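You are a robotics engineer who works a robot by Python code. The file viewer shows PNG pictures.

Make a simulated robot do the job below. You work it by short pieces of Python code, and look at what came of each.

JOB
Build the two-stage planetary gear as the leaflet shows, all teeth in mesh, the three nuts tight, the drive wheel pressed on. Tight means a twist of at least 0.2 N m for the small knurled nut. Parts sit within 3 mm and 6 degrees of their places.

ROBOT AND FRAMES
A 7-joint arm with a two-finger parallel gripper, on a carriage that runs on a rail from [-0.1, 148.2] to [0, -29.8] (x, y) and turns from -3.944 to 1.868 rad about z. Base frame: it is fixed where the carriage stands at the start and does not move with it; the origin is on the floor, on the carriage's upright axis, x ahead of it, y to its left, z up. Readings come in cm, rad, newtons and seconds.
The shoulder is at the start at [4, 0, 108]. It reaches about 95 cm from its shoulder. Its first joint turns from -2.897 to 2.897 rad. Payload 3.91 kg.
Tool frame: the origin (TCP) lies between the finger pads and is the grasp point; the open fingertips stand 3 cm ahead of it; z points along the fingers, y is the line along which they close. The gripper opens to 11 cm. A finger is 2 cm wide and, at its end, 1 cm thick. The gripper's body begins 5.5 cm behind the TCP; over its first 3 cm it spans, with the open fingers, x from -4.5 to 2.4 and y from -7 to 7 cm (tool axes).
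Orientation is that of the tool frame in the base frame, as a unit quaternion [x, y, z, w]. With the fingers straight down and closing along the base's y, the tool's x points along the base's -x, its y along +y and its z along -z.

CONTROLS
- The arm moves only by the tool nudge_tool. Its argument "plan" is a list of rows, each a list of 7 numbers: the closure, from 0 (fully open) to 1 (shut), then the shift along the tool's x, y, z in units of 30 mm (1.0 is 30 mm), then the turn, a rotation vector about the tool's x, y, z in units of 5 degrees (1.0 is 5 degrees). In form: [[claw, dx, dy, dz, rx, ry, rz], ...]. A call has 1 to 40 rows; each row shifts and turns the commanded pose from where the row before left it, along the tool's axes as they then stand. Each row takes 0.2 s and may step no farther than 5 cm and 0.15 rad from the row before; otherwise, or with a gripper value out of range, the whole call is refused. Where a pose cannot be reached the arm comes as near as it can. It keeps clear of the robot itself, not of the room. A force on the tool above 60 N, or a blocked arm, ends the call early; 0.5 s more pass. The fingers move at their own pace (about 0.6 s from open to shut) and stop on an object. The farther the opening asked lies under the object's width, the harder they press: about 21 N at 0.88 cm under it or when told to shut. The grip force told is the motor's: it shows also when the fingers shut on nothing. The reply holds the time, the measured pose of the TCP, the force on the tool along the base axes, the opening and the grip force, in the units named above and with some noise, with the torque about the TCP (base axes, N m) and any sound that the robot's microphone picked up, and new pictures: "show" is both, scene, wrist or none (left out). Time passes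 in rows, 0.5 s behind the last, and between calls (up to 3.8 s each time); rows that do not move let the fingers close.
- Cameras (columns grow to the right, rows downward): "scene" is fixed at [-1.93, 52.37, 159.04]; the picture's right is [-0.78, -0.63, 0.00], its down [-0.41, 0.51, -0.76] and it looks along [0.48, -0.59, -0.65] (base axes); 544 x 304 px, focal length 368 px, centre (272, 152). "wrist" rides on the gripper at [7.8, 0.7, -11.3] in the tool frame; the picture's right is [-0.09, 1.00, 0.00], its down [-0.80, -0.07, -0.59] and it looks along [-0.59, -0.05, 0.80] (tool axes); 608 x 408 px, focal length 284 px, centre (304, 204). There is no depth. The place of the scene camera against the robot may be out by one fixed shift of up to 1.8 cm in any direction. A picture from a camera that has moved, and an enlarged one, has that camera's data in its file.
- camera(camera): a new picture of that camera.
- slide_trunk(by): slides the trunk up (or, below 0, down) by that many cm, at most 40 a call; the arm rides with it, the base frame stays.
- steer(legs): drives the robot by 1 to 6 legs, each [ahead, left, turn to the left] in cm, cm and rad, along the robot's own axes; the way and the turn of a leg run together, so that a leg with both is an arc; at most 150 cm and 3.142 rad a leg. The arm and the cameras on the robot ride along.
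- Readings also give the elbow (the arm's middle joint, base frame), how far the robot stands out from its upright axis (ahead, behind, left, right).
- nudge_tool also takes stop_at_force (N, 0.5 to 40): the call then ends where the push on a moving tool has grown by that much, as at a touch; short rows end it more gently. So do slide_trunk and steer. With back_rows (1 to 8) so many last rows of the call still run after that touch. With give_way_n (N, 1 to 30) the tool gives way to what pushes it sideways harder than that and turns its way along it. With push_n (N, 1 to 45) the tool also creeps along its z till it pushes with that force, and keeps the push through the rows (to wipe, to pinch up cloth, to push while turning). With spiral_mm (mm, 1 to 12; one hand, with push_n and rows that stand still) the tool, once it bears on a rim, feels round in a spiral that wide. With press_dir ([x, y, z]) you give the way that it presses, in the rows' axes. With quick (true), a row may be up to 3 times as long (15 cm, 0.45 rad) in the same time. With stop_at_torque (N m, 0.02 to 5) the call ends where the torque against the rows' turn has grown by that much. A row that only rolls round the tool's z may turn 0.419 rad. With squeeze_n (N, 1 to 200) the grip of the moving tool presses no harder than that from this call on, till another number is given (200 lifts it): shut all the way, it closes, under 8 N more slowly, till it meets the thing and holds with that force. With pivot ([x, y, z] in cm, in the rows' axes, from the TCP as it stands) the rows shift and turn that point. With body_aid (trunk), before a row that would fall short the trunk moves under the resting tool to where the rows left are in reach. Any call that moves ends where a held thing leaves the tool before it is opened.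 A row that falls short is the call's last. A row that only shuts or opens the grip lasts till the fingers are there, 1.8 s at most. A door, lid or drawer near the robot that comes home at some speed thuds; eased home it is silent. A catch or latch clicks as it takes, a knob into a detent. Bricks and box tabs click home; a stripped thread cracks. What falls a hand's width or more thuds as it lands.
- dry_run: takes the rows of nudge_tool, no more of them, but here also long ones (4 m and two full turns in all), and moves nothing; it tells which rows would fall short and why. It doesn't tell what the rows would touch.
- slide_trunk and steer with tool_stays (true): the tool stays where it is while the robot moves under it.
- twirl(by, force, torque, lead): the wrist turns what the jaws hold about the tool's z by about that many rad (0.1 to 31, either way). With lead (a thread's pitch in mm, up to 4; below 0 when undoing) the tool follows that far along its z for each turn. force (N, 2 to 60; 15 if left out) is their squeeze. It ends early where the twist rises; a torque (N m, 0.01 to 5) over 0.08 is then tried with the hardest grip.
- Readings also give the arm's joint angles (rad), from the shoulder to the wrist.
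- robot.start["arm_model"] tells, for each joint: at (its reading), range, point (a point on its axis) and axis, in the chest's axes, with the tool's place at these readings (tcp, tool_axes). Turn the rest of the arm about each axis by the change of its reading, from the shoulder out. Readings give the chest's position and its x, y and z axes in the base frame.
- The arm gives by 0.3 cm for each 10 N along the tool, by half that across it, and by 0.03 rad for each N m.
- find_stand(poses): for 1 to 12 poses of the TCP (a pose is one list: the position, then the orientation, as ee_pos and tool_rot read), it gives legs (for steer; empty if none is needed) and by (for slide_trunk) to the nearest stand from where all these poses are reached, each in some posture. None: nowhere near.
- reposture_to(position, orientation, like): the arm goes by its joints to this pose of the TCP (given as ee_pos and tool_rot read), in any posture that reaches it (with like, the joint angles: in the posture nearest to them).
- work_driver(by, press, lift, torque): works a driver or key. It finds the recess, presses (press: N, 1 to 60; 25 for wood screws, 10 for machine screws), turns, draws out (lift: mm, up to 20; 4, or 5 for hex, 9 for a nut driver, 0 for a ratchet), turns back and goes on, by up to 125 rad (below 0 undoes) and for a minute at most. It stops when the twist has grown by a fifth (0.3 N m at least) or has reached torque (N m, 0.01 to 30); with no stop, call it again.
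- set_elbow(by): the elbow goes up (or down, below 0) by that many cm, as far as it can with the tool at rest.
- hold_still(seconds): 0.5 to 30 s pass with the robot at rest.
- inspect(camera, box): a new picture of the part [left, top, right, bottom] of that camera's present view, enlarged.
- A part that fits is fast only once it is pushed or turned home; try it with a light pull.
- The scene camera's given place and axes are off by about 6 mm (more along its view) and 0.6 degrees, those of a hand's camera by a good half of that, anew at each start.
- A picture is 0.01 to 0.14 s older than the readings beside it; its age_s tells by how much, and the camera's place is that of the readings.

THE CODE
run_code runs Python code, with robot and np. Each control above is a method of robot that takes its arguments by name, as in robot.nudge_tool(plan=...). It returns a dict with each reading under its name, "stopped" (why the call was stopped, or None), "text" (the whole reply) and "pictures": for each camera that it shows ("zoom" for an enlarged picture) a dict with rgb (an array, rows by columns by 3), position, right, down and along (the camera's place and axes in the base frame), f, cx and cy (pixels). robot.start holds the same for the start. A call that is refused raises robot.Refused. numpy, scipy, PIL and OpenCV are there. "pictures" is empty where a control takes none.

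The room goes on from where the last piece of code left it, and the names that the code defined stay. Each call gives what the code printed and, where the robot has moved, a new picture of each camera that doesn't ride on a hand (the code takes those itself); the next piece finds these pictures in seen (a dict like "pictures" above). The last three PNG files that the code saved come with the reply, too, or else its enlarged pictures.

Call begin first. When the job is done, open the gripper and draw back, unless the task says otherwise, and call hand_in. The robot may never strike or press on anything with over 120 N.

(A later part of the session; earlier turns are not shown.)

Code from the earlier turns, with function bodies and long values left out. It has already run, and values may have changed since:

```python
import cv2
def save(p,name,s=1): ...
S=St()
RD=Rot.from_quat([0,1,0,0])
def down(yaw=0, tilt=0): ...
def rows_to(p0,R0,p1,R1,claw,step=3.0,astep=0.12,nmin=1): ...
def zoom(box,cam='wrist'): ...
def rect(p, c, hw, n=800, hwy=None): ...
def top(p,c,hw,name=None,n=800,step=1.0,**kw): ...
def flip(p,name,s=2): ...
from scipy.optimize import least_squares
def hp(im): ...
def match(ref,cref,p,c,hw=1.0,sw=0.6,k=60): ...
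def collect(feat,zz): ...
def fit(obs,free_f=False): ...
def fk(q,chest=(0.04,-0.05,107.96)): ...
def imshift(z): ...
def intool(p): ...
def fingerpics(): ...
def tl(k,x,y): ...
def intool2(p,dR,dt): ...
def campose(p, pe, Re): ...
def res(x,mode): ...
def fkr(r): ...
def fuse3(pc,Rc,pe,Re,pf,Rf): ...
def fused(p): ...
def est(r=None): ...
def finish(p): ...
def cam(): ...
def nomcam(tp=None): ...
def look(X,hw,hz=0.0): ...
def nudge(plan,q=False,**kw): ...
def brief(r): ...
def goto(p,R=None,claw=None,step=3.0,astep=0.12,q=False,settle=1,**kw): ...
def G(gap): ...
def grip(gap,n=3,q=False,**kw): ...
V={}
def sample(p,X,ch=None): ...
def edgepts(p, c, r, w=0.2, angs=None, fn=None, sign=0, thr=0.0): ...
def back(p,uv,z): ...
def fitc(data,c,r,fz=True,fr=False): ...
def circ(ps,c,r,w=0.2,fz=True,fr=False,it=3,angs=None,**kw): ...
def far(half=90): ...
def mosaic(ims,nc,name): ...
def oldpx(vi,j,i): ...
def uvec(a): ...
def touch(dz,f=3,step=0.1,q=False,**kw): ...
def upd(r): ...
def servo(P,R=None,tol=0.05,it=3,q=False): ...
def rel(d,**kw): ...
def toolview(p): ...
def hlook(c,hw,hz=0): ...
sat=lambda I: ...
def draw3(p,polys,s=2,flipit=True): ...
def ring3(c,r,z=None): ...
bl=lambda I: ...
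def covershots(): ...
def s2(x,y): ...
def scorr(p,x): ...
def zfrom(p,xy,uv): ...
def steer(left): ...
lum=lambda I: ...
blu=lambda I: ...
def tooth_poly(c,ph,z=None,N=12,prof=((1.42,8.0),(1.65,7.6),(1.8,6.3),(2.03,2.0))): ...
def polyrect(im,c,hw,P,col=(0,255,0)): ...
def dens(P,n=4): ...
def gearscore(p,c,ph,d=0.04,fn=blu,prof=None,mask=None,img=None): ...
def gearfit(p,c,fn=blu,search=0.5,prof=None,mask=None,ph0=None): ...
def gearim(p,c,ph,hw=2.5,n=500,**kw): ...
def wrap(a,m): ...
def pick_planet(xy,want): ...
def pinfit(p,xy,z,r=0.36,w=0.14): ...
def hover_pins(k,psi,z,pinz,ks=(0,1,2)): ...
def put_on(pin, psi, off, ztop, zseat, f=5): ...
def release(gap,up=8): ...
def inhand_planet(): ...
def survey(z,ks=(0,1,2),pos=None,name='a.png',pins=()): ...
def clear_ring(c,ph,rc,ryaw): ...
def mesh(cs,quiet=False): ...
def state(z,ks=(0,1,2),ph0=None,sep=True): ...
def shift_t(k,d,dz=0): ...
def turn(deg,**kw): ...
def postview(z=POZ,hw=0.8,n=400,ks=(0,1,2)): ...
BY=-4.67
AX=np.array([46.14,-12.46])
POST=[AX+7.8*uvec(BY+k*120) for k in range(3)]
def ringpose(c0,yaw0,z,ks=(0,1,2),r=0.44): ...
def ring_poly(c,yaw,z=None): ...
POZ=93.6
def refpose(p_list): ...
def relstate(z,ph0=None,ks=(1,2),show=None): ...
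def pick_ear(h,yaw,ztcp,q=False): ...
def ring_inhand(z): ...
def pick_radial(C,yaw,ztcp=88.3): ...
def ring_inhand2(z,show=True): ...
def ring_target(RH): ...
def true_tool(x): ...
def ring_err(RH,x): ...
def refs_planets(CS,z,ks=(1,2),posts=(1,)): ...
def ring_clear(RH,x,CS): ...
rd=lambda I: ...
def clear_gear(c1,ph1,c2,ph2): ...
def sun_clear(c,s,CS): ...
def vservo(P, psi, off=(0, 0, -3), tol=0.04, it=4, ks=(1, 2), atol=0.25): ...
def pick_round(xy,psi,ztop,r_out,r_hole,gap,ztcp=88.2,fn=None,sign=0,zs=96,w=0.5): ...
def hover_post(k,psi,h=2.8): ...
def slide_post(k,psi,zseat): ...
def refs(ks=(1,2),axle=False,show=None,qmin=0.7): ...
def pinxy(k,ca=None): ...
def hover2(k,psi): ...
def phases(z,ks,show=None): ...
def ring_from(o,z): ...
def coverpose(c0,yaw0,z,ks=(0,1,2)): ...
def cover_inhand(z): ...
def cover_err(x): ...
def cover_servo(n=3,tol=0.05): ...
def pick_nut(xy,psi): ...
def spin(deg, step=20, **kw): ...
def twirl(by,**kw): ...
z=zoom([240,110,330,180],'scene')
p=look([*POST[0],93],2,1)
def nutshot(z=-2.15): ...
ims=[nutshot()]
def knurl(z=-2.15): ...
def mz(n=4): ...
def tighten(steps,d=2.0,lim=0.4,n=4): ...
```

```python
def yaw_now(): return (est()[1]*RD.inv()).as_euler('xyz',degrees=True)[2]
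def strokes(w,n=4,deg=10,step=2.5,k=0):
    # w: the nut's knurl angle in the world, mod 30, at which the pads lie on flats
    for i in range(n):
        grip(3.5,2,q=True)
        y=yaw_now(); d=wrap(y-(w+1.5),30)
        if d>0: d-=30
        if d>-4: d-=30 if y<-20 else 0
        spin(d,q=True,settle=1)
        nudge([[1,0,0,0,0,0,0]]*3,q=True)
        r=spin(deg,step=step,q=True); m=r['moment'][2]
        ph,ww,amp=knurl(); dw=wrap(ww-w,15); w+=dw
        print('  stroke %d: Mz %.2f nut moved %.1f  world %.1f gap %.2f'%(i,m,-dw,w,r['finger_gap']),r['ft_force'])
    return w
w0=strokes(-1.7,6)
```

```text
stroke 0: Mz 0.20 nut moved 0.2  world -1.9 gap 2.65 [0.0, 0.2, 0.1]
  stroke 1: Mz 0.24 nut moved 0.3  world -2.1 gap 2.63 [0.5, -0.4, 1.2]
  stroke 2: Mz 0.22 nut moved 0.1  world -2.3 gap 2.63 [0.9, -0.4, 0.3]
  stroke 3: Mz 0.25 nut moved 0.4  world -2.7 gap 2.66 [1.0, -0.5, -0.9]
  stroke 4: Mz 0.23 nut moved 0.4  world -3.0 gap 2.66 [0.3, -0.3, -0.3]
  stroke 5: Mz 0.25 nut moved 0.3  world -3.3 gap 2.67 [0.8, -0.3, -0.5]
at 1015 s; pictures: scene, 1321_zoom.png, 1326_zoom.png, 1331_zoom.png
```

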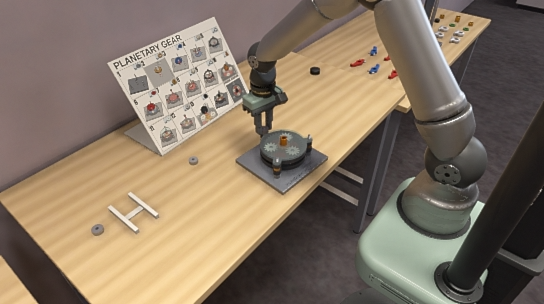

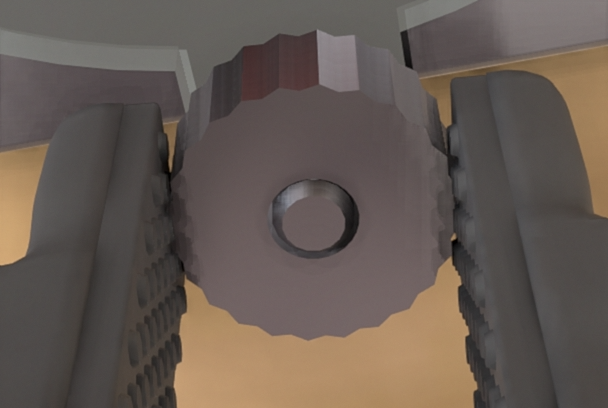

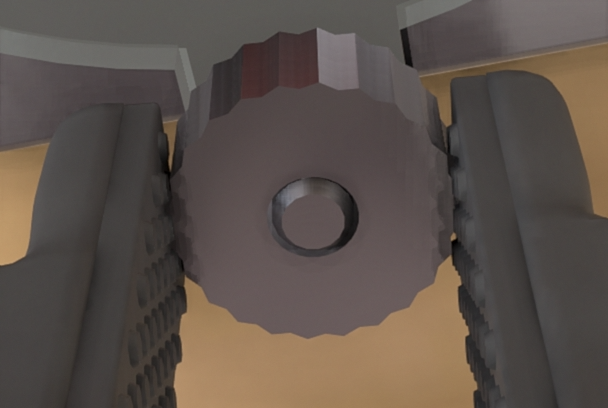

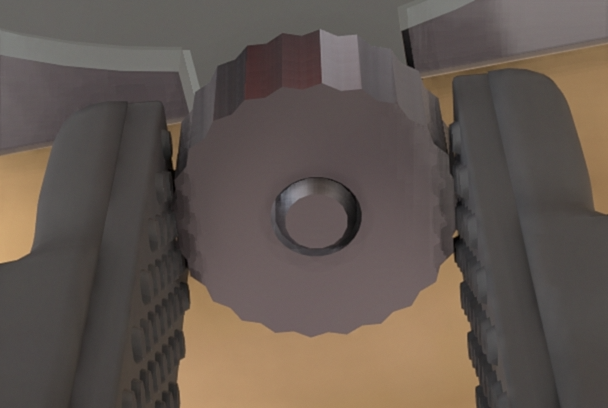

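```python
release(4.0,6)
ims=pick_nut((66.95,4.2),0)
goto([*S.cmd[0][:2],101],q=True)
goto([*POST[2],101],down(0),q=True)
def nut_on(k):
    goto([*POST[k],101],down(0),q=True)
    print(S.last['text'].split('\n')[-6:-5],[l for l in S.last['text'].split('\n') if 'allow' in l])
    spin(-110,q=True,settle=2); psi=110
    e,rv,x=vservo(np.r_[POST[k],POZ+4.1-S.held['bot']],psi,(S.held['c'][0],0,S.held['bot']),tol=0.05,it=3,ks=(k,),atol=1)
    sh=[]; refs((k,),False,sh)
    rel([0,0,-3.7],step=0.8,q=True)
    r=touch(1.4,4,0.04)
    d=est()[0][2]+S.held['bot']-POZ; print('nut bottom rel. post top',d)
    return d,cv2.resize(sh[0],(500,500))
d,im=nut_on(2); mosaic(ims+[im],3,'a.png')
z=zoom([240,110,330,180],'scene'); save(z,'s.png',2)
```

```text
nut [66.85  4.27 86.2 ] 1.0 hole [-0.  0.  0.] 0.98
t 1028.3 pos [66.85  4.32 88.33] rpy [ 0.1  0.  -0.1] F [-0.04, -0.08, 0.21] M [0.02, 0.01, 0.01] gap 2.63 gf 20.7 stop: None
in hand [-0.054 -0.004 -2.127] 0.435 0.83
["joints allow a turn about the tool's z of: [4.189, -2.967]"] ["joints allow a turn about the tool's z of: [4.189, -2.967]"]
pose fix [-0.01 -0.01 -0.01] [ 0.024 -0.047 -0.023] res 0.001
  err [-0.056  0.268  0.086] rot [ 0.1  -0.28 -0.  ]
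pose fix [-0.02 -0.    0.01] [ 0.013 -0.086 -0.036] res 0.001
  err [0.012 0.007 0.102] rot [ 0.11 -0.27 -0.06]
pose fix [-0.02 -0.    0.01] [ 0.013 -0.086 -0.036] res 0.001
t 1044.5 pos [ 41.71 -18.68  96.26] rpy [ 3.000e-01 -1.000e-01  1.101e+02] F [1.2, 0.7, -1.8] M [-0.01, -0.03, 0.02] gap 2.62 gf 21.3 stop: stopped in row 26: the force on the tool changed by as much as was asked; the commanded pose now lies on the row's line, as far along as the tool got
    stopped in row 26: the force on the tool changed by as much as was asked; the commanded pose now lies on the row's line, as far along as the tool got
nut bottom rel. post top -0.6627048069310177
at 1044 s; pictures: scene, pick.png, a.png, s.png
```

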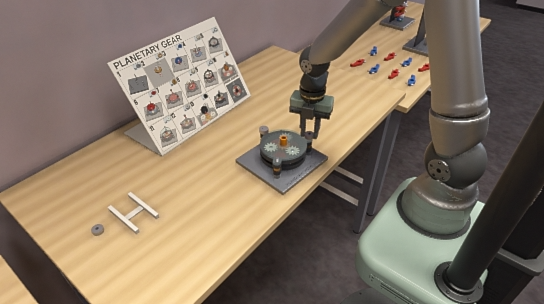

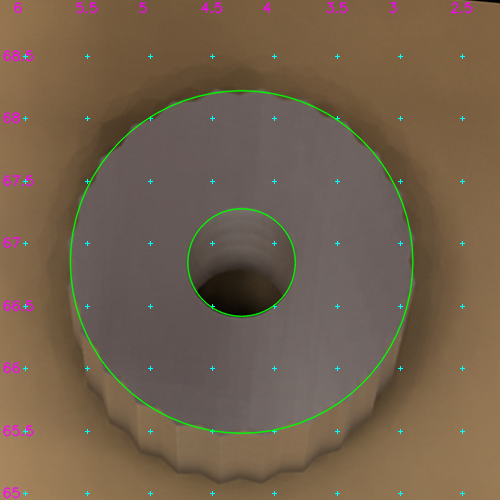

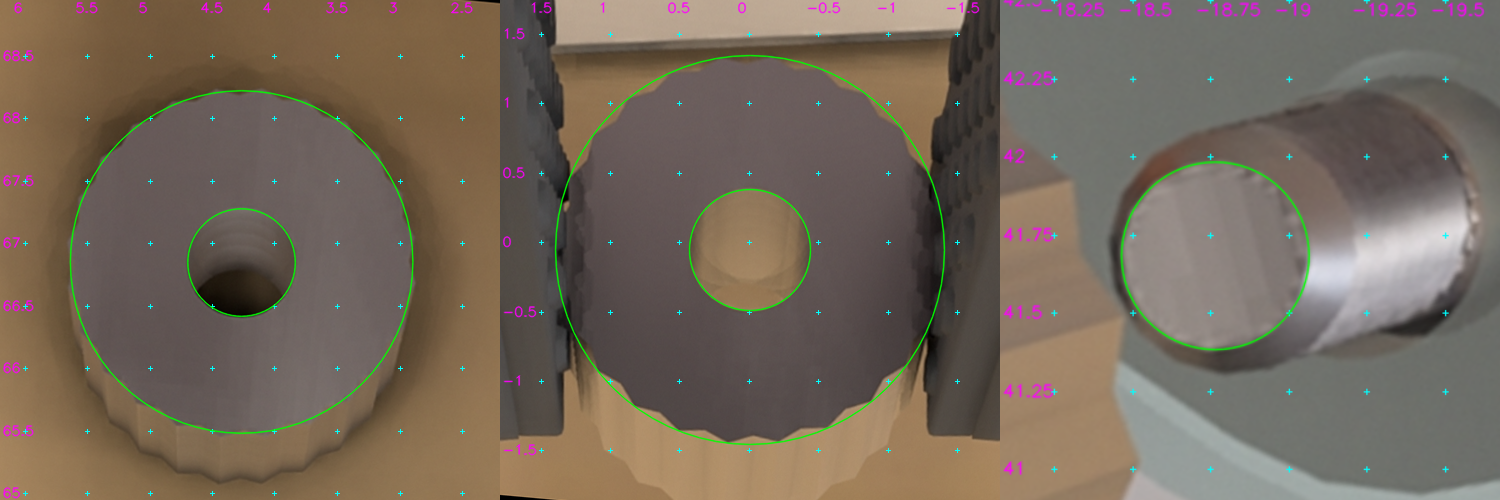

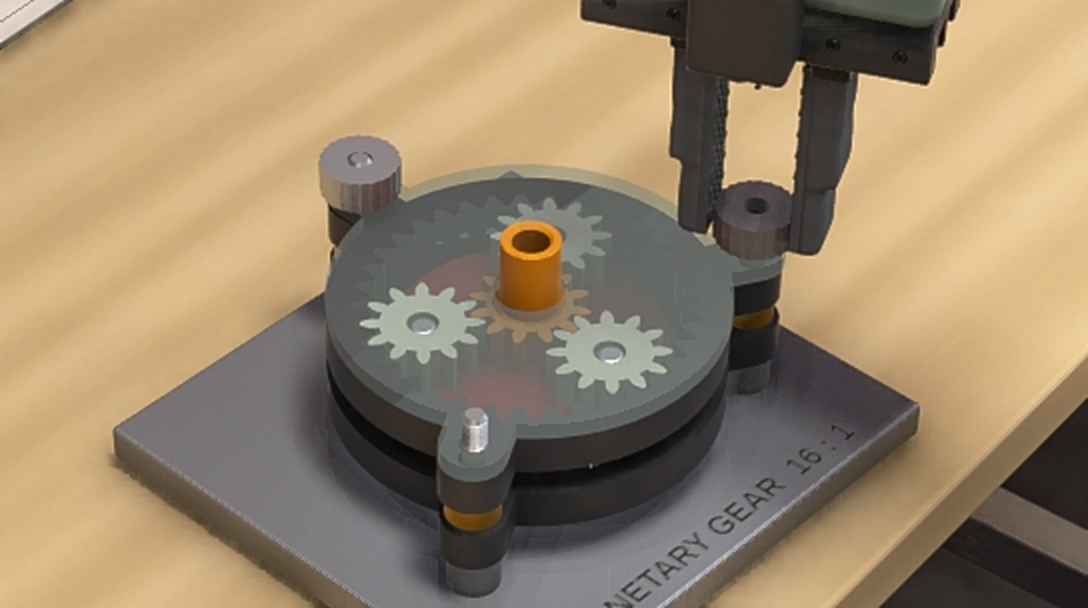

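```python
def start_thread():
    r=spin(240,step=12,push_n=3,stop_at_torque=0.15)
    z0=est()[0][2]
    r=nudge([[S.claw,0,0,-0.03/3,0,0,0]]*12,stop_at_force=3)
    ok=bool(r['stopped']) and est()[0][2]-z0<0.15; print('caught',ok); return ok
if start_thread():
    grip(3.7,q=True); spin(-160,q=True,settle=2)
    servo([POST[2][0],POST[2][1]+0.07,est()[0][2]],down(30))
    r=twirl(22,force=25,torque=0.25,lead=1.25)
    p=look([*POST[2],93],2,1); flip(p,'a.png',1.5)
```

```text
t 1048.9 pos [ 41.7  -18.78  96.21] rpy [  -0.3    0.  -130.2] F [0.2, 0.1, 3.4] M [-0.04, 0.04, 0.01] gap 2.63 gf 21.1 stop: None
t 1050.7 pos [ 41.67 -18.83  96.2 ] rpy [  -0.3   -0.  -130. ] F [-0.4, 0.7, -0.2] M [0.0, 0.01, -0.05] gap 2.63 gf 21.1 stop: stopped in row 6: the force on the tool changed by as much as was asked; the commanded pose now lies on the row's line, as far along as the tool got
    stopped in row 6: the force on the tool changed by as much as was asked; the commanded pose now lies on the row's line, as far along as the tool got
caught True
t 1054.5 pos [ 41.72 -18.83  96.26] rpy [ 0.1  0.1 30.2] F [0.6, -0.3, -0.1] M [0.03, 0.06, -0.01] gap 3.69 gf 0.0 stop: None
t 1129.0 pos [ 41.71 -18.78  95.87] rpy [ -0.4   0.  -97. ] F [0.28, 0.01, 0.12] M [0.0, 0.03, 0.01] gap 4.21 gf 0.1 stop: the twist at the wrist rose to the torque asked for
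    fingers rolled: 21.502 | strokes: 9 | stopped: the twist at the wrist rose to the torque asked for
at 1129 s; pictures: scene, a.png
```

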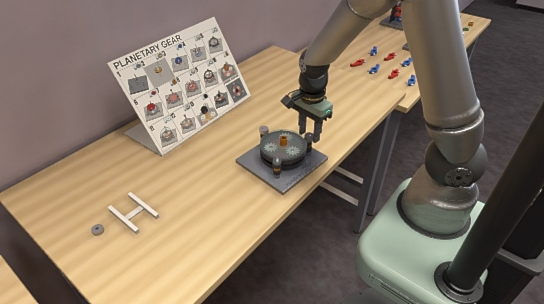

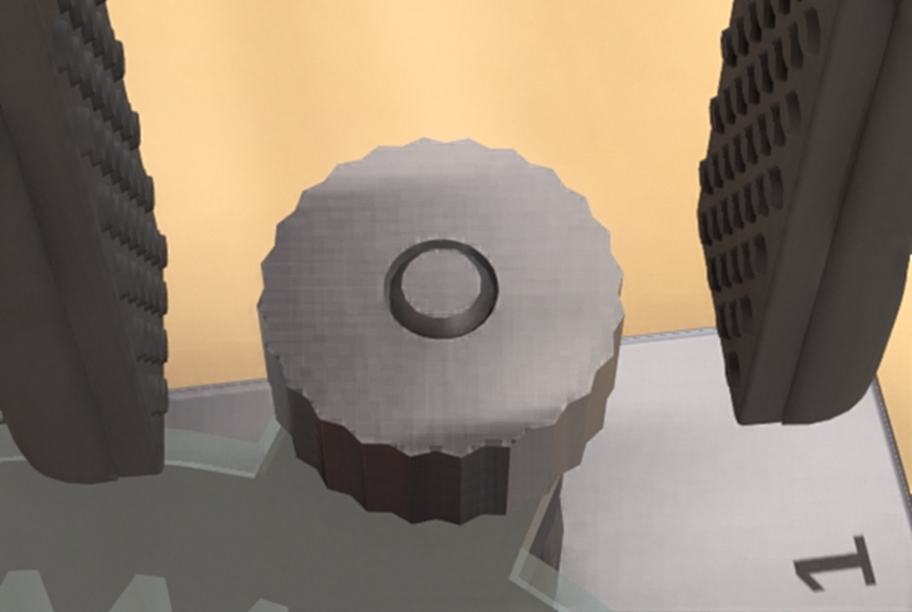

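```python
def final_tighten(k,psi=35,n=18,d=4):
    goto([*S.cmd[0][:2],S.cmd[0][2]],down(psi),q=True,astep=0.14)
    e,rv,x=vservo(np.r_[POST[k],95.65],psi,(0,0,-3),tol=0.05,it=2,ks=(k,),atol=1)
    nudge([[1,0,0,0,0,0,0]]*4,q=True,squeeze_n=200)
    w=knurl()[1]; tot=0; M=[]; L=[]
    for i in range(n):
        r=spin(d,step=2,q=True); ph,ww,amp=knurl(); dw=-wrap(ww-w,15); w=ww; tot+=dw; M.append(r['moment'][2]); L.append('%.2f/%.1f'%(M[-1],dw))
        if M[-1]>0.45: break
    print('Mz/nut step:',' '.join(L),'| total',round(tot,1))
    return np.array(M)
M=final_tighten(2)
```

```text
pose fix [-0.01  0.01 -0.03] [-0.043 -0.069 -0.042] res 0.001
  err [ 0.025  0.014 -0.176] rot [0.07 0.01 0.22]
pose fix [-0.01  0.   -0.03] [-0.002 -0.058 -0.018] res 0.0
  err [ 0.013 -0.001 -0.05 ] rot [ 0.08 -0.07  0.31]
Mz/nut step: 0.13/-0.0 0.10/-0.0 0.23/0.2 0.30/3.0 0.29/3.6 0.28/3.5 0.33/3.7 0.33/3.5 0.33/3.4 0.29/2.9 0.27/0.4 0.23/0.1 0.17/0.0 0.13/-0.1 0.07/0.0 0.17/-0.4 0.32/-0.3 0.25/-0.1 | total 23.4
at 1148 s; pictures: scene, 1408_zoom.png, 1410_zoom.png, 1412_zoom.png
```

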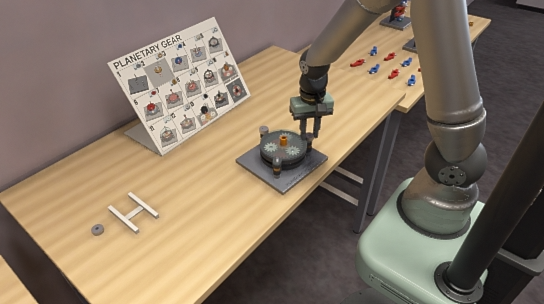

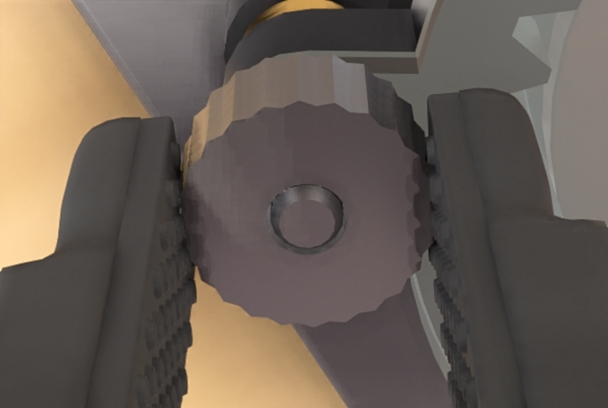

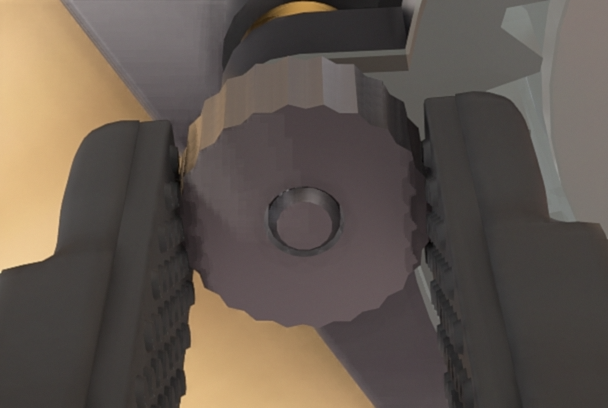

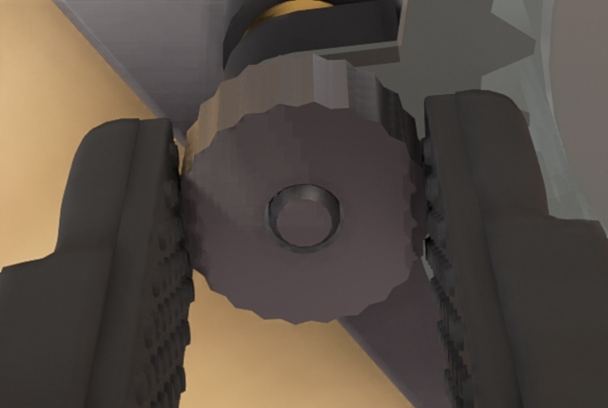

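```python
release(4.0,7)
goto([48,-12,103],down(0),q=True)
steer(27)
ims=pick_nut((66.0,35.95),0)
goto([*S.cmd[0][:2],102],q=True)
goto([48,18,103],q=True)
steer(-20)
d,im=nut_on(1); mosaic(ims+[im],3,'a.png')
z=zoom([240,110,330,180],'scene'); save(z,'s.png',2)
```

```text
t 1154.4 pos [ 48.02  15.15 103.06] rpy [-0.  -0.3 -0.4] F [0.4, -1.3, 1.1] M [0.0, -0.02, -0.01] gap 4.02 gf 0.0 stop: None
[0.15, 12.12, -0.005] [-0.06, 11.85, 108.13] [[1.0, 0.0001, 0.0], [-0.0001, 1.0, -0.0001], [0.0, 0.0001, 1.0]]
nut [66.09 36.07 86.2 ] 0.97 hole [-0. -0.  0.] 1.0
t 1163.9 pos [66.1  36.06 88.33] rpy [-0.2 -0.   0.1] F [-0.01, -0.15, 0.17] M [0.02, -0.02, 0.03] gap 2.67 gf 20.9 stop: None
in hand [-0.033 -0.006 -2.126] 0.436 0.92
t 1170.8 pos [ 48.09  -1.86 102.96] rpy [-0.1  0.   0.1] F [0.2, 0.2, -1.1] M [-0.02, 0.01, -0.01] gap 2.67 gf 20.8 stop: None
[0.51, -7.74, -0.001] [0.06, -8.04, 108.02] [[1.0, 0.0001, 0.0], [-0.0001, 1.0, 0.0001], [0.0, -0.0001, 1.0]]
["joints allow a turn about the tool's z of: [4.014, -3.142]"] ["joints allow a turn about the tool's z of: [4.014, -3.142]"]
pose fix [0.01 0.   0.  ] [-0.006  0.02   0.009] res 0.0
  err [-0.019  0.113  0.036] rot [ 0.01  0.03 -0.02]
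pose fix [ 0.01 -0.01 -0.02] [0.026 0.02  0.005] res 0.0
  err [0.047 0.022 0.052] rot [ 0.01 -0.04  0.  ]
pose fix [ 0.01 -0.01 -0.02] [0.026 0.02  0.005] res 0.0
t 1182.6 pos [42.73 -5.42 96.3 ] rpy [-1.000e-01  1.000e-01  1.099e+02] F [2.0, -2.4, 0.5] M [-0.02, -0.05, 0.01] gap 2.63 gf 21.1 stop: stopped in row 28: the force on the tool changed by as much as was asked; the commanded pose now lies on the row's line, as far along as the tool got
    stopped in row 28: the force on the tool changed by as much as was asked; the commanded pose now lies on the row's line, as far along as the tool got
nut bottom rel. post top -0.6296598599732164
at 1183 s; pictures: scene, pick.png, a.png, s.png
```

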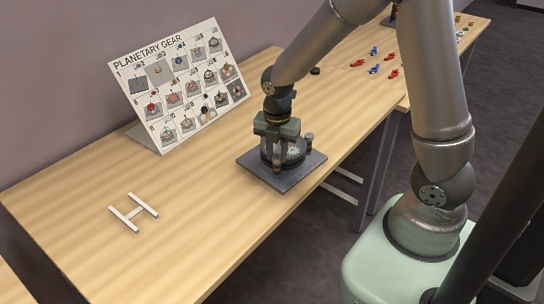

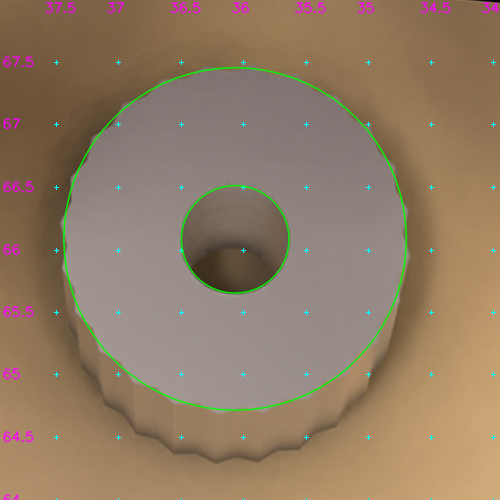

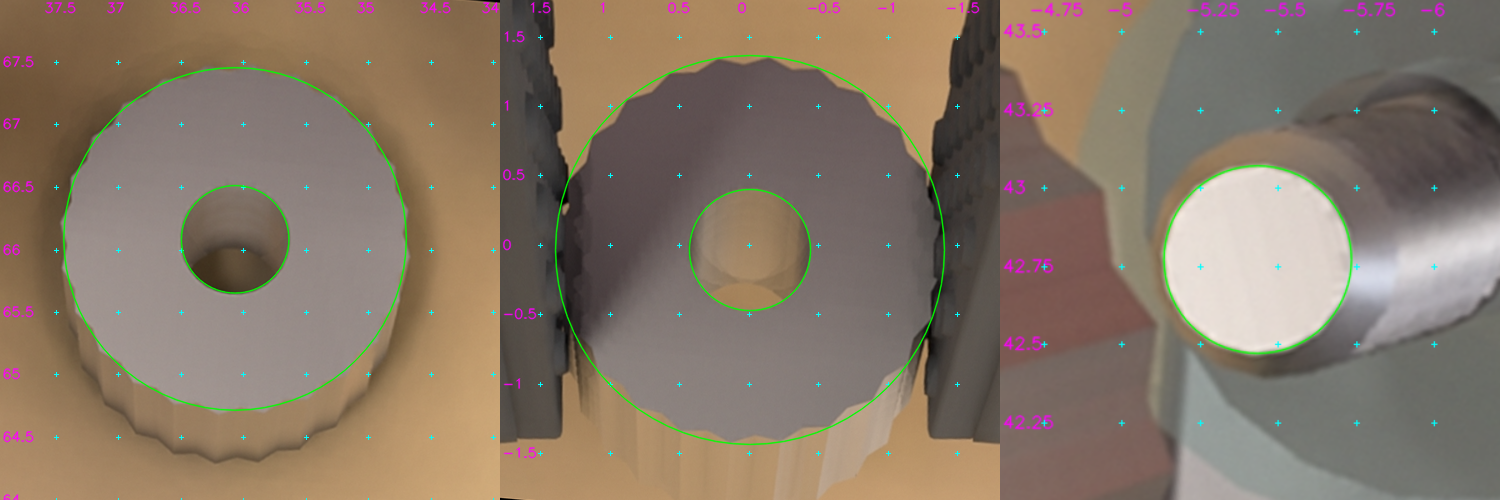

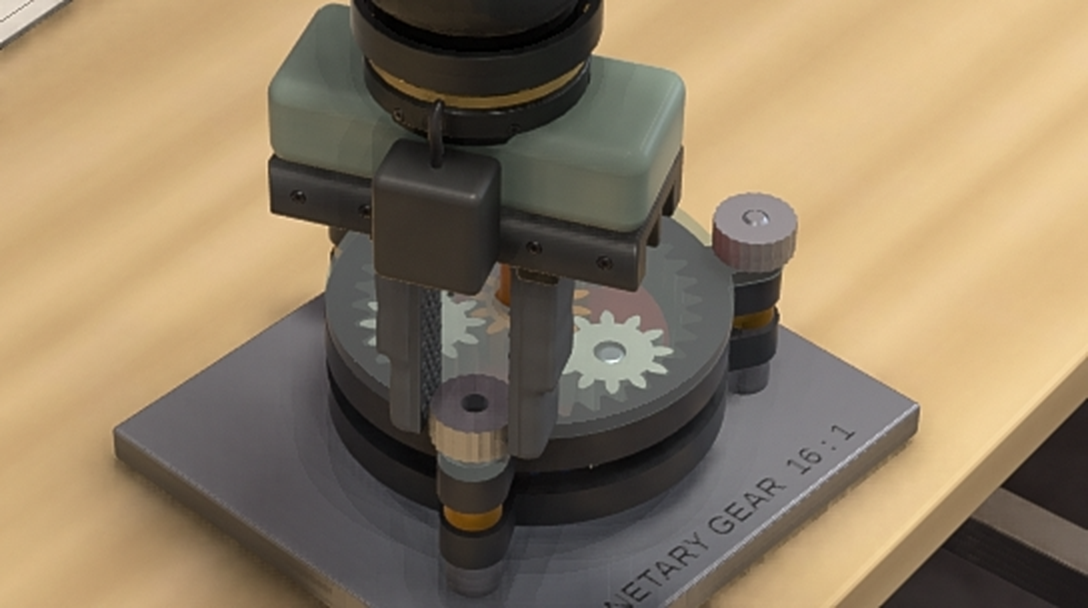

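```python
rel([0.03,-0.035,0],settle=3)
if start_thread():
    grip(3.7,q=True); spin(-160,q=True,settle=2)
    servo([POST[1][0],POST[1][1],est()[0][2]],down(30))
    r=twirl(26,force=25,torque=0.25,lead=1.25)
    p=look([*POST[1],93],2,1); flip(p,'a.png',1.5)
```

```text
t 1183.4 pos [42.73 -5.42 96.3 ] rpy [-1.000e-01  1.000e-01  1.099e+02] F [1.74, -2.53, -0.13] M [-0.03, -0.06, 0.02] gap 2.63 gf 21.1 stop: None
t 1187.9 pos [42.72 -5.51 96.2 ] rpy [   0.    -0.4 -130.1] F [0.4, -3.4, 0.3] M [-0.01, 0.01, 0.0] gap 2.63 gf 21.9 stop: None
t 1189.4 pos [42.73 -5.5  96.2 ] rpy [   0.    -0.3 -130.4] F [1.9, -3.0, 0.6] M [0.04, 0.02, 0.0] gap 2.63 gf 20.9 stop: stopped in row 5: the force on the tool changed by as much as was asked; the commanded pose now lies on the row's line, as far along as the tool got
    stopped in row 5: the force on the tool changed by as much as was asked; the commanded pose now lies on the row's line, as far along as the tool got
caught True
t 1195.0 pos [42.86 -5.33 96.2 ] rpy [ 0.  -0.  30.2] F [-0.6, -0.2, -0.2] M [-0.01, 0.01, -0.01] gap 3.74 gf 0.0 stop: None
t 1267.6 pos [42.75 -5.47 95.72] rpy [  0.3   0.1 -82.4] F [-0.08, 0.08, -0.02] M [-0.01, 0.02, 0.0] gap 4.12 gf 0.0 stop: the twist at the wrist rose to the torque asked for
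    fingers rolled: 21.293 | strokes: 9 | stopped: the twist at the wrist rose to the torque asked for
at 1268 s; pictures: scene, a.png
```

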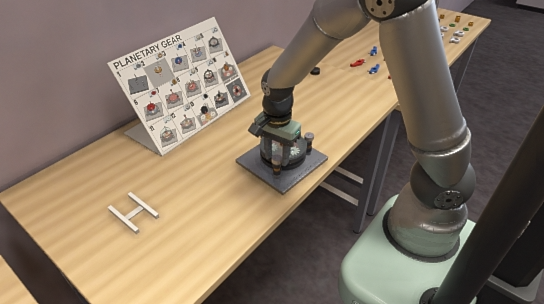

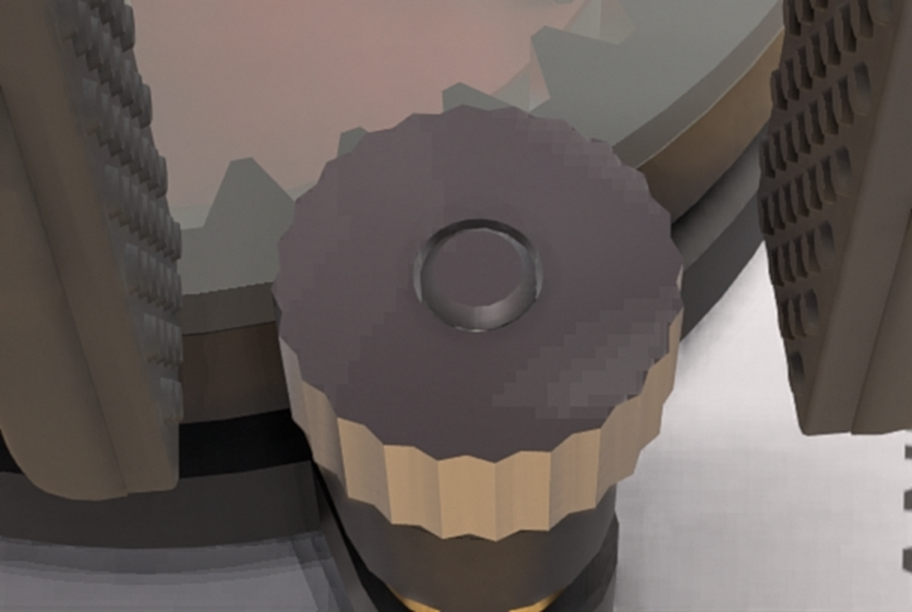

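```python
M=final_tighten(1)
def goto_nut(k):
    release(4.0,5)
    goto([*POST[k],S.cmd[0][2]],down(35),q=True)
    goto([*POST[k],97.5],claw=G(4.2),q=True)
    e,rv,x=vservo(np.r_[POST[k],97.5],35,(0,0,-3),tol=0.08,it=1,ks=(k,),atol=1)
    r=touch(1.8,3,0.15,q=True); assert not r['stopped']
goto_nut(0); M=final_tighten(0)
goto_nut(2); M=final_tighten(2,n=12)
release(4.0,7)
z=zoom([240,110,330,180],'scene'); save(z,'s.png',2)
```

```text
pose fix [0.   0.01 0.03] [-0.037  0.022 -0.012] res 0.0
  err [ 0.063  0.023 -0.085] rot [-0.06  0.16 -0.23]
pose fix [0.   0.01 0.03] [-0.032  0.031 -0.007] res 0.0
  err [-0.032 -0.032  0.036] rot [-0.02  0.12  0.35]
Mz/nut step: 0.30/3.3 0.30/4.2 0.32/3.8 0.33/4.4 0.34/3.6 0.41/3.9 0.37/1.9 0.27/1.5 0.23/-0.1 0.16/0.0 0.14/0.0 0.07/0.7 0.05/-0.1 0.24/0.2 0.41/-0.3 0.27/0.8 0.20/0.1 0.17/0.1 | total 28.0
pose fix [ 0.01 -0.    0.02] [-0.     0.036  0.009] res 0.0
  err [ 0.021 -0.071 -0.089] rot [-0.01 -0.22  0.15]
pose fix [0.   0.   0.01] [-0.018  0.011 -0.006] res 0.0
  err [ 0.044 -0.01  -0.088] rot [ 0.04 -0.19  0.05]
Mz/nut step: 0.03/0.0 0.22/0.0 0.28/0.3 0.25/0.2 0.21/0.4 0.16/0.0 0.10/-0.0 0.10/-0.1 0.16/-0.1 0.28/0.2 0.30/0.2 0.22/-0.1 0.19/0.1 0.16/0.1 0.12/-0.0 0.05/-0.0 0.19/-0.0 0.37/0.3 | total 1.5
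pose fix [0.   0.01 0.02] [-0.039  0.015 -0.014] res 0.0
  err [ 0.151 -0.041  0.047] rot [-0.08 -0.    0.04]
pose fix [0.01 0.01 0.03] [-0.027  0.031 -0.004] res 0.0
  err [ 0.019 -0.034  0.031] rot [-0.08  0.03  0.09]
pose fix [ 0. -0.  0.] [0.021 0.019 0.016] res 0.0
  err [-0.043  0.002 -0.038] rot [-0.08 -0.07  0.13]
Mz/nut step: 0.14/0.3 0.29/-0.0 0.26/0.4 0.23/6.0 0.19/1.1 0.15/-5.4 0.13/0.3 0.03/-1.6 0.21/0.0 0.35/0.1 0.24/0.0 0.21/-6.1 | total -4.8
at 1331 s; pictures: scene, s.png
```

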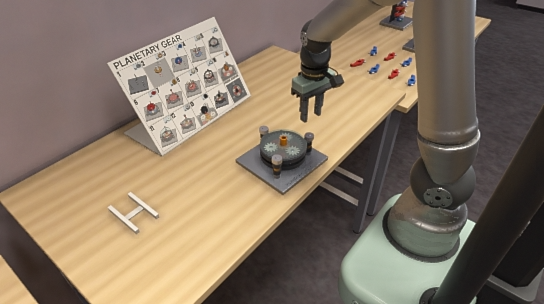

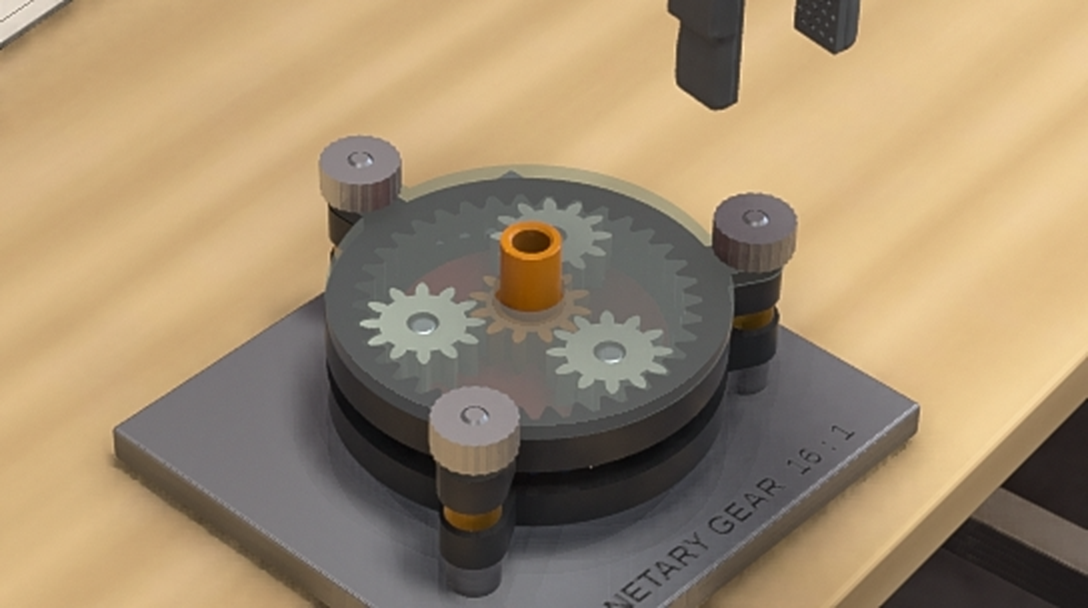

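```python
goto([48,-20,103],down(0),q=True)
steer(-21)
goto([58,-56,100],down(-28),claw=G(9),q=True)
p=look([69,-63,86.5],5); V['wh1']=p; flip(p,'a.png',1.5)
top(p,[69,-63,86.8],5,'b.png',n=700)
print(robot.find_stand(poses=[[69,-63,88.5]+list(down(-28).as_quat()),[69,-63,95]+list(down(-28).as_quat())])['text'])
```

```text
t 1333.6 pos [ 48.08 -41.09 102.94] rpy [-0.1  0.  -0.1] F [-0.5, 0.0, 0.5] M [-0.01, 0.02, 0.0] gap 3.97 gf 0.1 stop: None
[-0.21, -29.13, 0.001] [0.1, -29.33, 108.04] [[1.0, 0.0001, 0.0], [-0.0001, 1.0, 0.0001], [0.0, -0.0001, 1.0]]
legs: None
by: None
at 1336 s; pictures: scene, a.png, b.png
```

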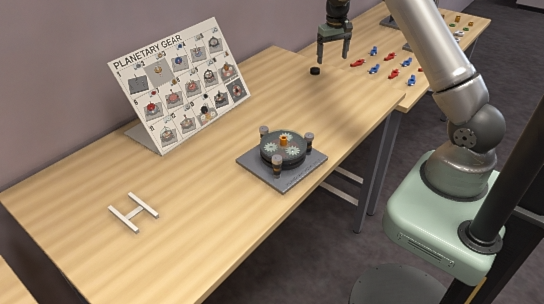

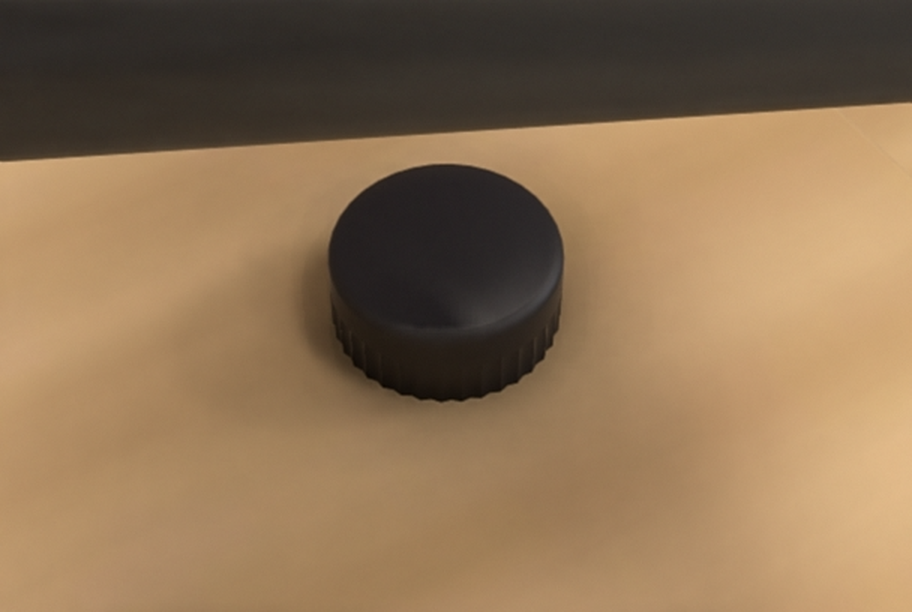

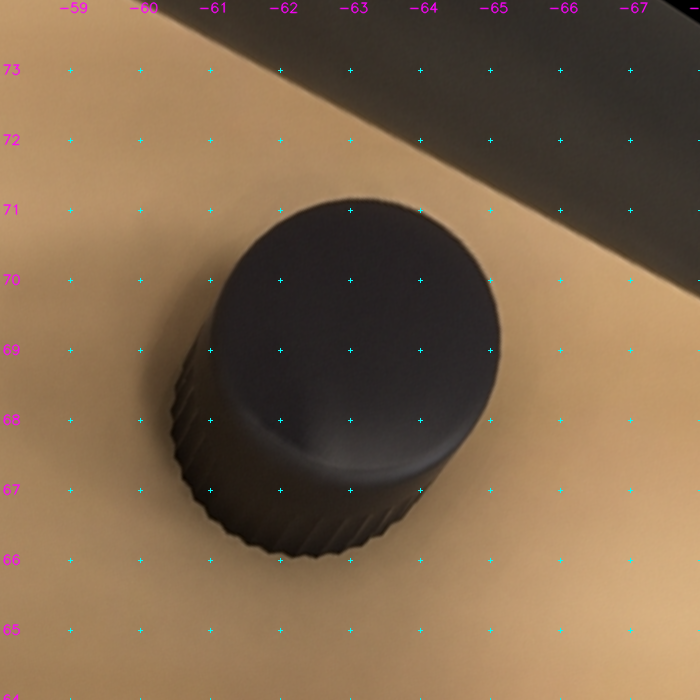

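```python
for tilt in(0,-4,-8):
    P=[69.1,-63.1,95]; rows=rows_to(*S.cmd,P,down(-27.5,tilt),0)+rows_to(P,down(-27.5,tilt),[69.1,-63.1,88.5],down(-27.5,tilt),0)
    print(tilt,robot.dry_run(plan=rows)['text'])
goto([65.5,-61.2,96],down(-27.5,-8),claw=G(8))
p=look([69.1,-63.1,86.5],3); V['wh2']=p
WC,wr,qq=circ([V['wh1'],V['wh2']],[69.1,-63.1,86.8],2.05,w=0.3,fz=False,fn=lum,sign=1,angs=far(80),it=4); print(WC,wr,qq)
near=lambda p,c: np.degrees(np.arctan2(c[1]-p['position'][1],c[0]-p['position'][0]))+180+np.arange(-60,61,3.)
print(circ([V['wh1'],V['wh2']],[*WC[:2],85.0],2.07,w=0.25,fz=True,fn=lum,sign=1,angs=near,it=4))
save(draw3(p,[ring3(WC,wr),ring3(WC,wr,85.0)]),'a.png')
```

```text
0 every row is in reach
-4 every row is in reach
-8 every row is in reach
t 1337.5 pos [ 65.47 -61.11  95.95] rpy [ -0.1  -8.  -27.5] F [-0.1, 0.4, 0.5] M [0.01, 0.0, -0.02] gap 8.04 gf 0.1 stop: None
[ 69.44060371 -63.3175971   86.3686533 ] 2.0772075904056817 1.0
(array([ 69.19858754, -63.16559964,  85.        ]), np.float64(2.058341367089809), 0.75)
at 1338 s; pictures: scene, a.png
```

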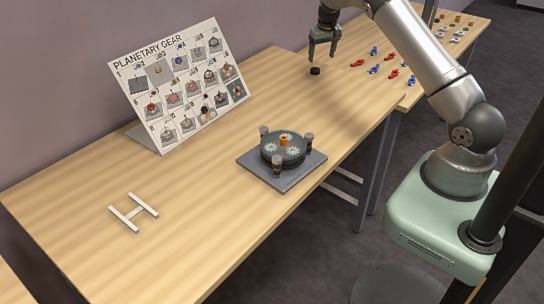

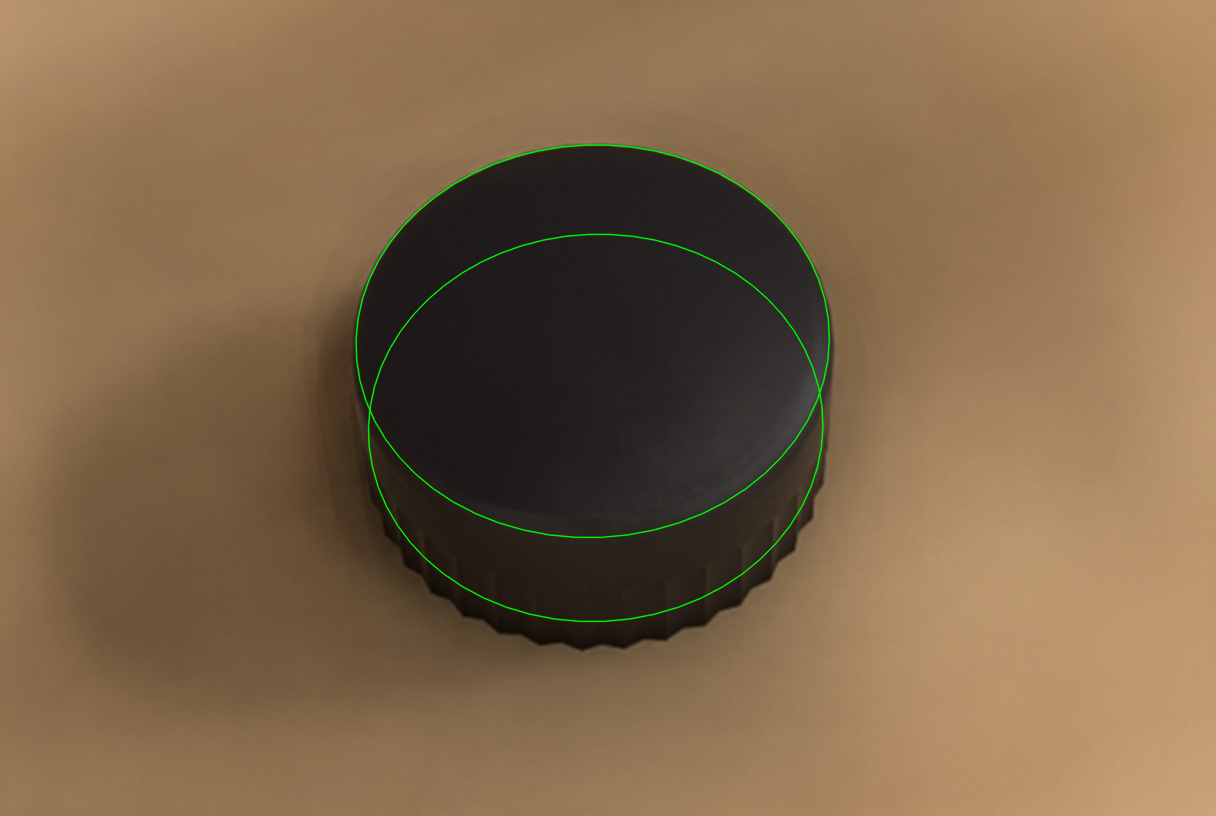

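```python
goto([69.2,-63.17,92],down(-27.5,-4),claw=G(5.6),step=1.5,q=True)
servo([69.2,-63.17,90.4],down(-27.5,0)); print(S.last['joint angles'])
r=touch(2.05,3,0.15); assert not r['stopped']
r=grip(0,4); pz=est()[0][2]; print(S.last['joint angles'])
rel([0,0,1.5],step=0.5,q=True)
goto([62,-58,99],step=1.5,q=True)
zb=85.0-pz
ht,_=hlook([0,0,zb],2.6,1.8)
cb_,rb_,qq=circ(ht,[0,0,zb],2.07,w=0.3,fn=lum,sign=1,angs=np.r_[125:236:1.5],it=4); print('bottom',cb_,rb_,qq)
ct_,rt_,qq=circ(ht,[0,0,zb+1.7],2.05,w=0.4,fn=lum,sign=1,angs=np.r_[-55:56:2],it=4); print('top',ct_,rt_,qq)
save(draw3(ht,[ring3(cb_,rb_),ring3(ct_,rt_)]),'a.png')
```

```text
t 1341.1 pos [ 69.3  -63.11  90.32] rpy [ -0.   -0.1 -27.5] F [-0.8, -0.1, 0.1] M [0.03, 0.01, 0.01] gap 5.62 gf 0.1 stop: None
[0.377, 1.318, -0.447, 0.487, 0.44, 1.381, -0.105]
t 1344.2 pos [ 69.33 -63.12  88.43] rpy [ -0.   -0.1 -27.5] F [-0.7, -0.4, -0.1] M [-0.02, -0.02, -0.01] gap 5.62 gf 0.1 stop: None
t 1345.4 pos [ 69.29 -63.14  88.36] rpy [  0.1   0.3 -27.6] F [0.03, 0.03, 0.45] M [0.0, 0.04, 0.0] gap 4.08 gf 21.2 stop: None
[0.384, 1.353, -0.44, 0.468, 0.44, 1.37, -0.101]
bottom [-0.13120231 -0.00405146 -3.36340772] 2.0437447704076903 0.9868421052631579
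top [-0.10503033 -0.00220918 -1.66340772] 2.0292959201018554 1.0
at 1349 s; pictures: scene, a.png
```

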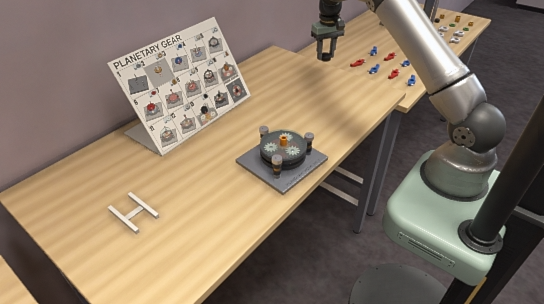

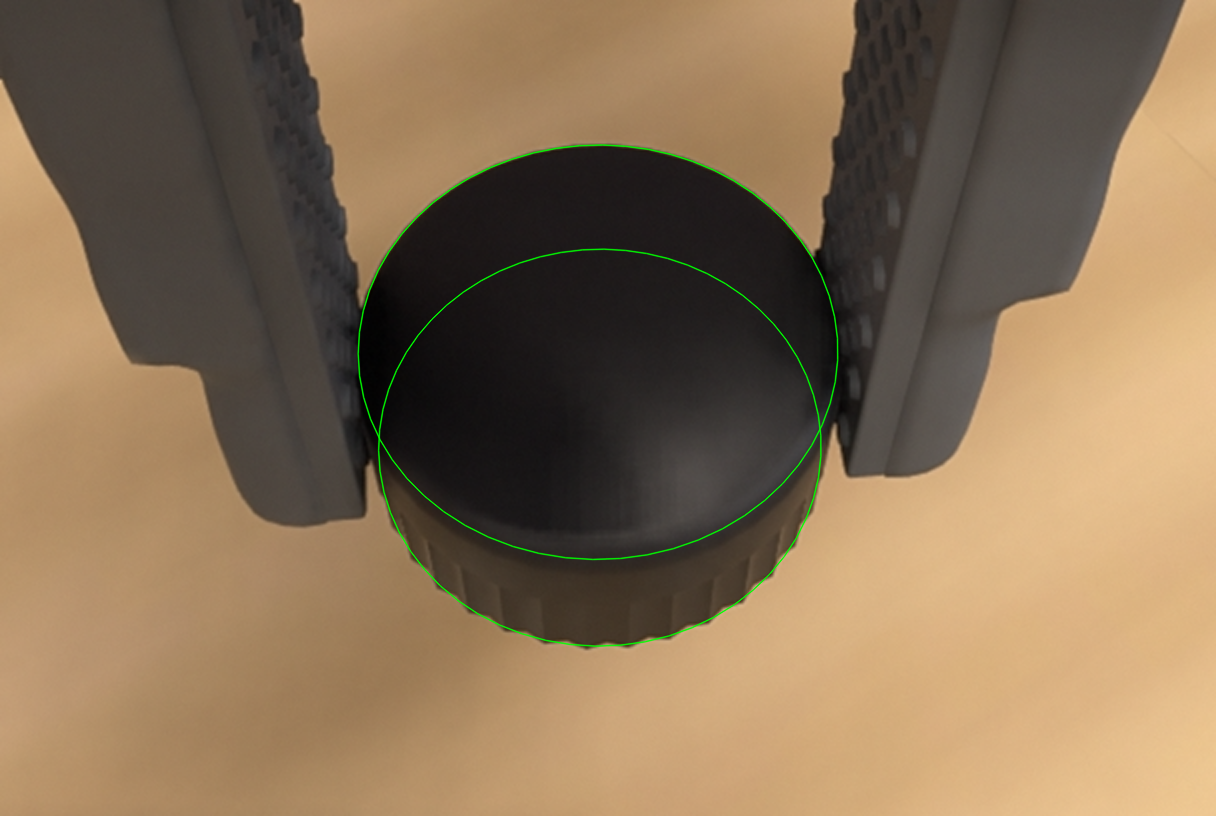

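```python
goto([48,-32,104],down(BY),q=True)
steer(15)
WH=(-0.12,0,zb)
goto([AX[0]+0.12,AX[1],103.5],down(BY),q=True)
servo([AX[0]+0.12,AX[1],103.5],down(BY))
sh=[]; fix,x=refs((1,2),False,sh)
pp=fix(look([*AX,94.3],1.5)); c,r_,qq=circ(pp,[*AX,94.3],0.73,w=0.08,fr=True,it=3); c2,r2,q2=circ(pp,[*AX,94.3],0.98,w=0.15,it=3,angs=np.r_[-80:81:3]); print(c,qq,c2,r2,q2)
sh.append(top(pp,[*AX,94.3],1.4,n=400,step=.5,circles=[(*AX,0.97),(*AX,0.73)])); mosaic(sh,3,'a.png')
top(pp,[*AX,94.3],1.4,'b.png',n=700,step=.25,circles=[(*AX,0.97),(*AX,0.73)])
```

```text
t 1352.8 pos [ 48.12 -17.07 103.93] rpy [ 0.   0.  -4.8] F [0.2, -1.1, -0.8] M [0.0, -0.01, -0.01] gap 4.08 gf 20.9 stop: None
[-0.14, -14.24, 0.001] [0.12, -14.33, 108.01] [[1.0, 0.0001, 0.0], [-0.0001, 1.0, -0.0001], [0.0, 0.0001, 1.0]]
t 1355.3 pos [ 46.27 -12.46 103.48] rpy [ 0.   0.1 -4.7] F [-0.4, 0.0, -0.2] M [-0.03, 0.0, -0.03] gap 4.08 gf 20.7 stop: None
post 2 poor 0.63
pose fix [-0.    0.01  0.02] [-0.048 -0.009 -0.012] res 0.0
[ 46.21516623 -12.49842784  94.3       ] 0.6923076923076923 [ 46.23734931 -12.46523643  94.3       ] 0.9603836216657649 0.7115384615384616
at 1355 s; pictures: scene, a.png, b.png
```

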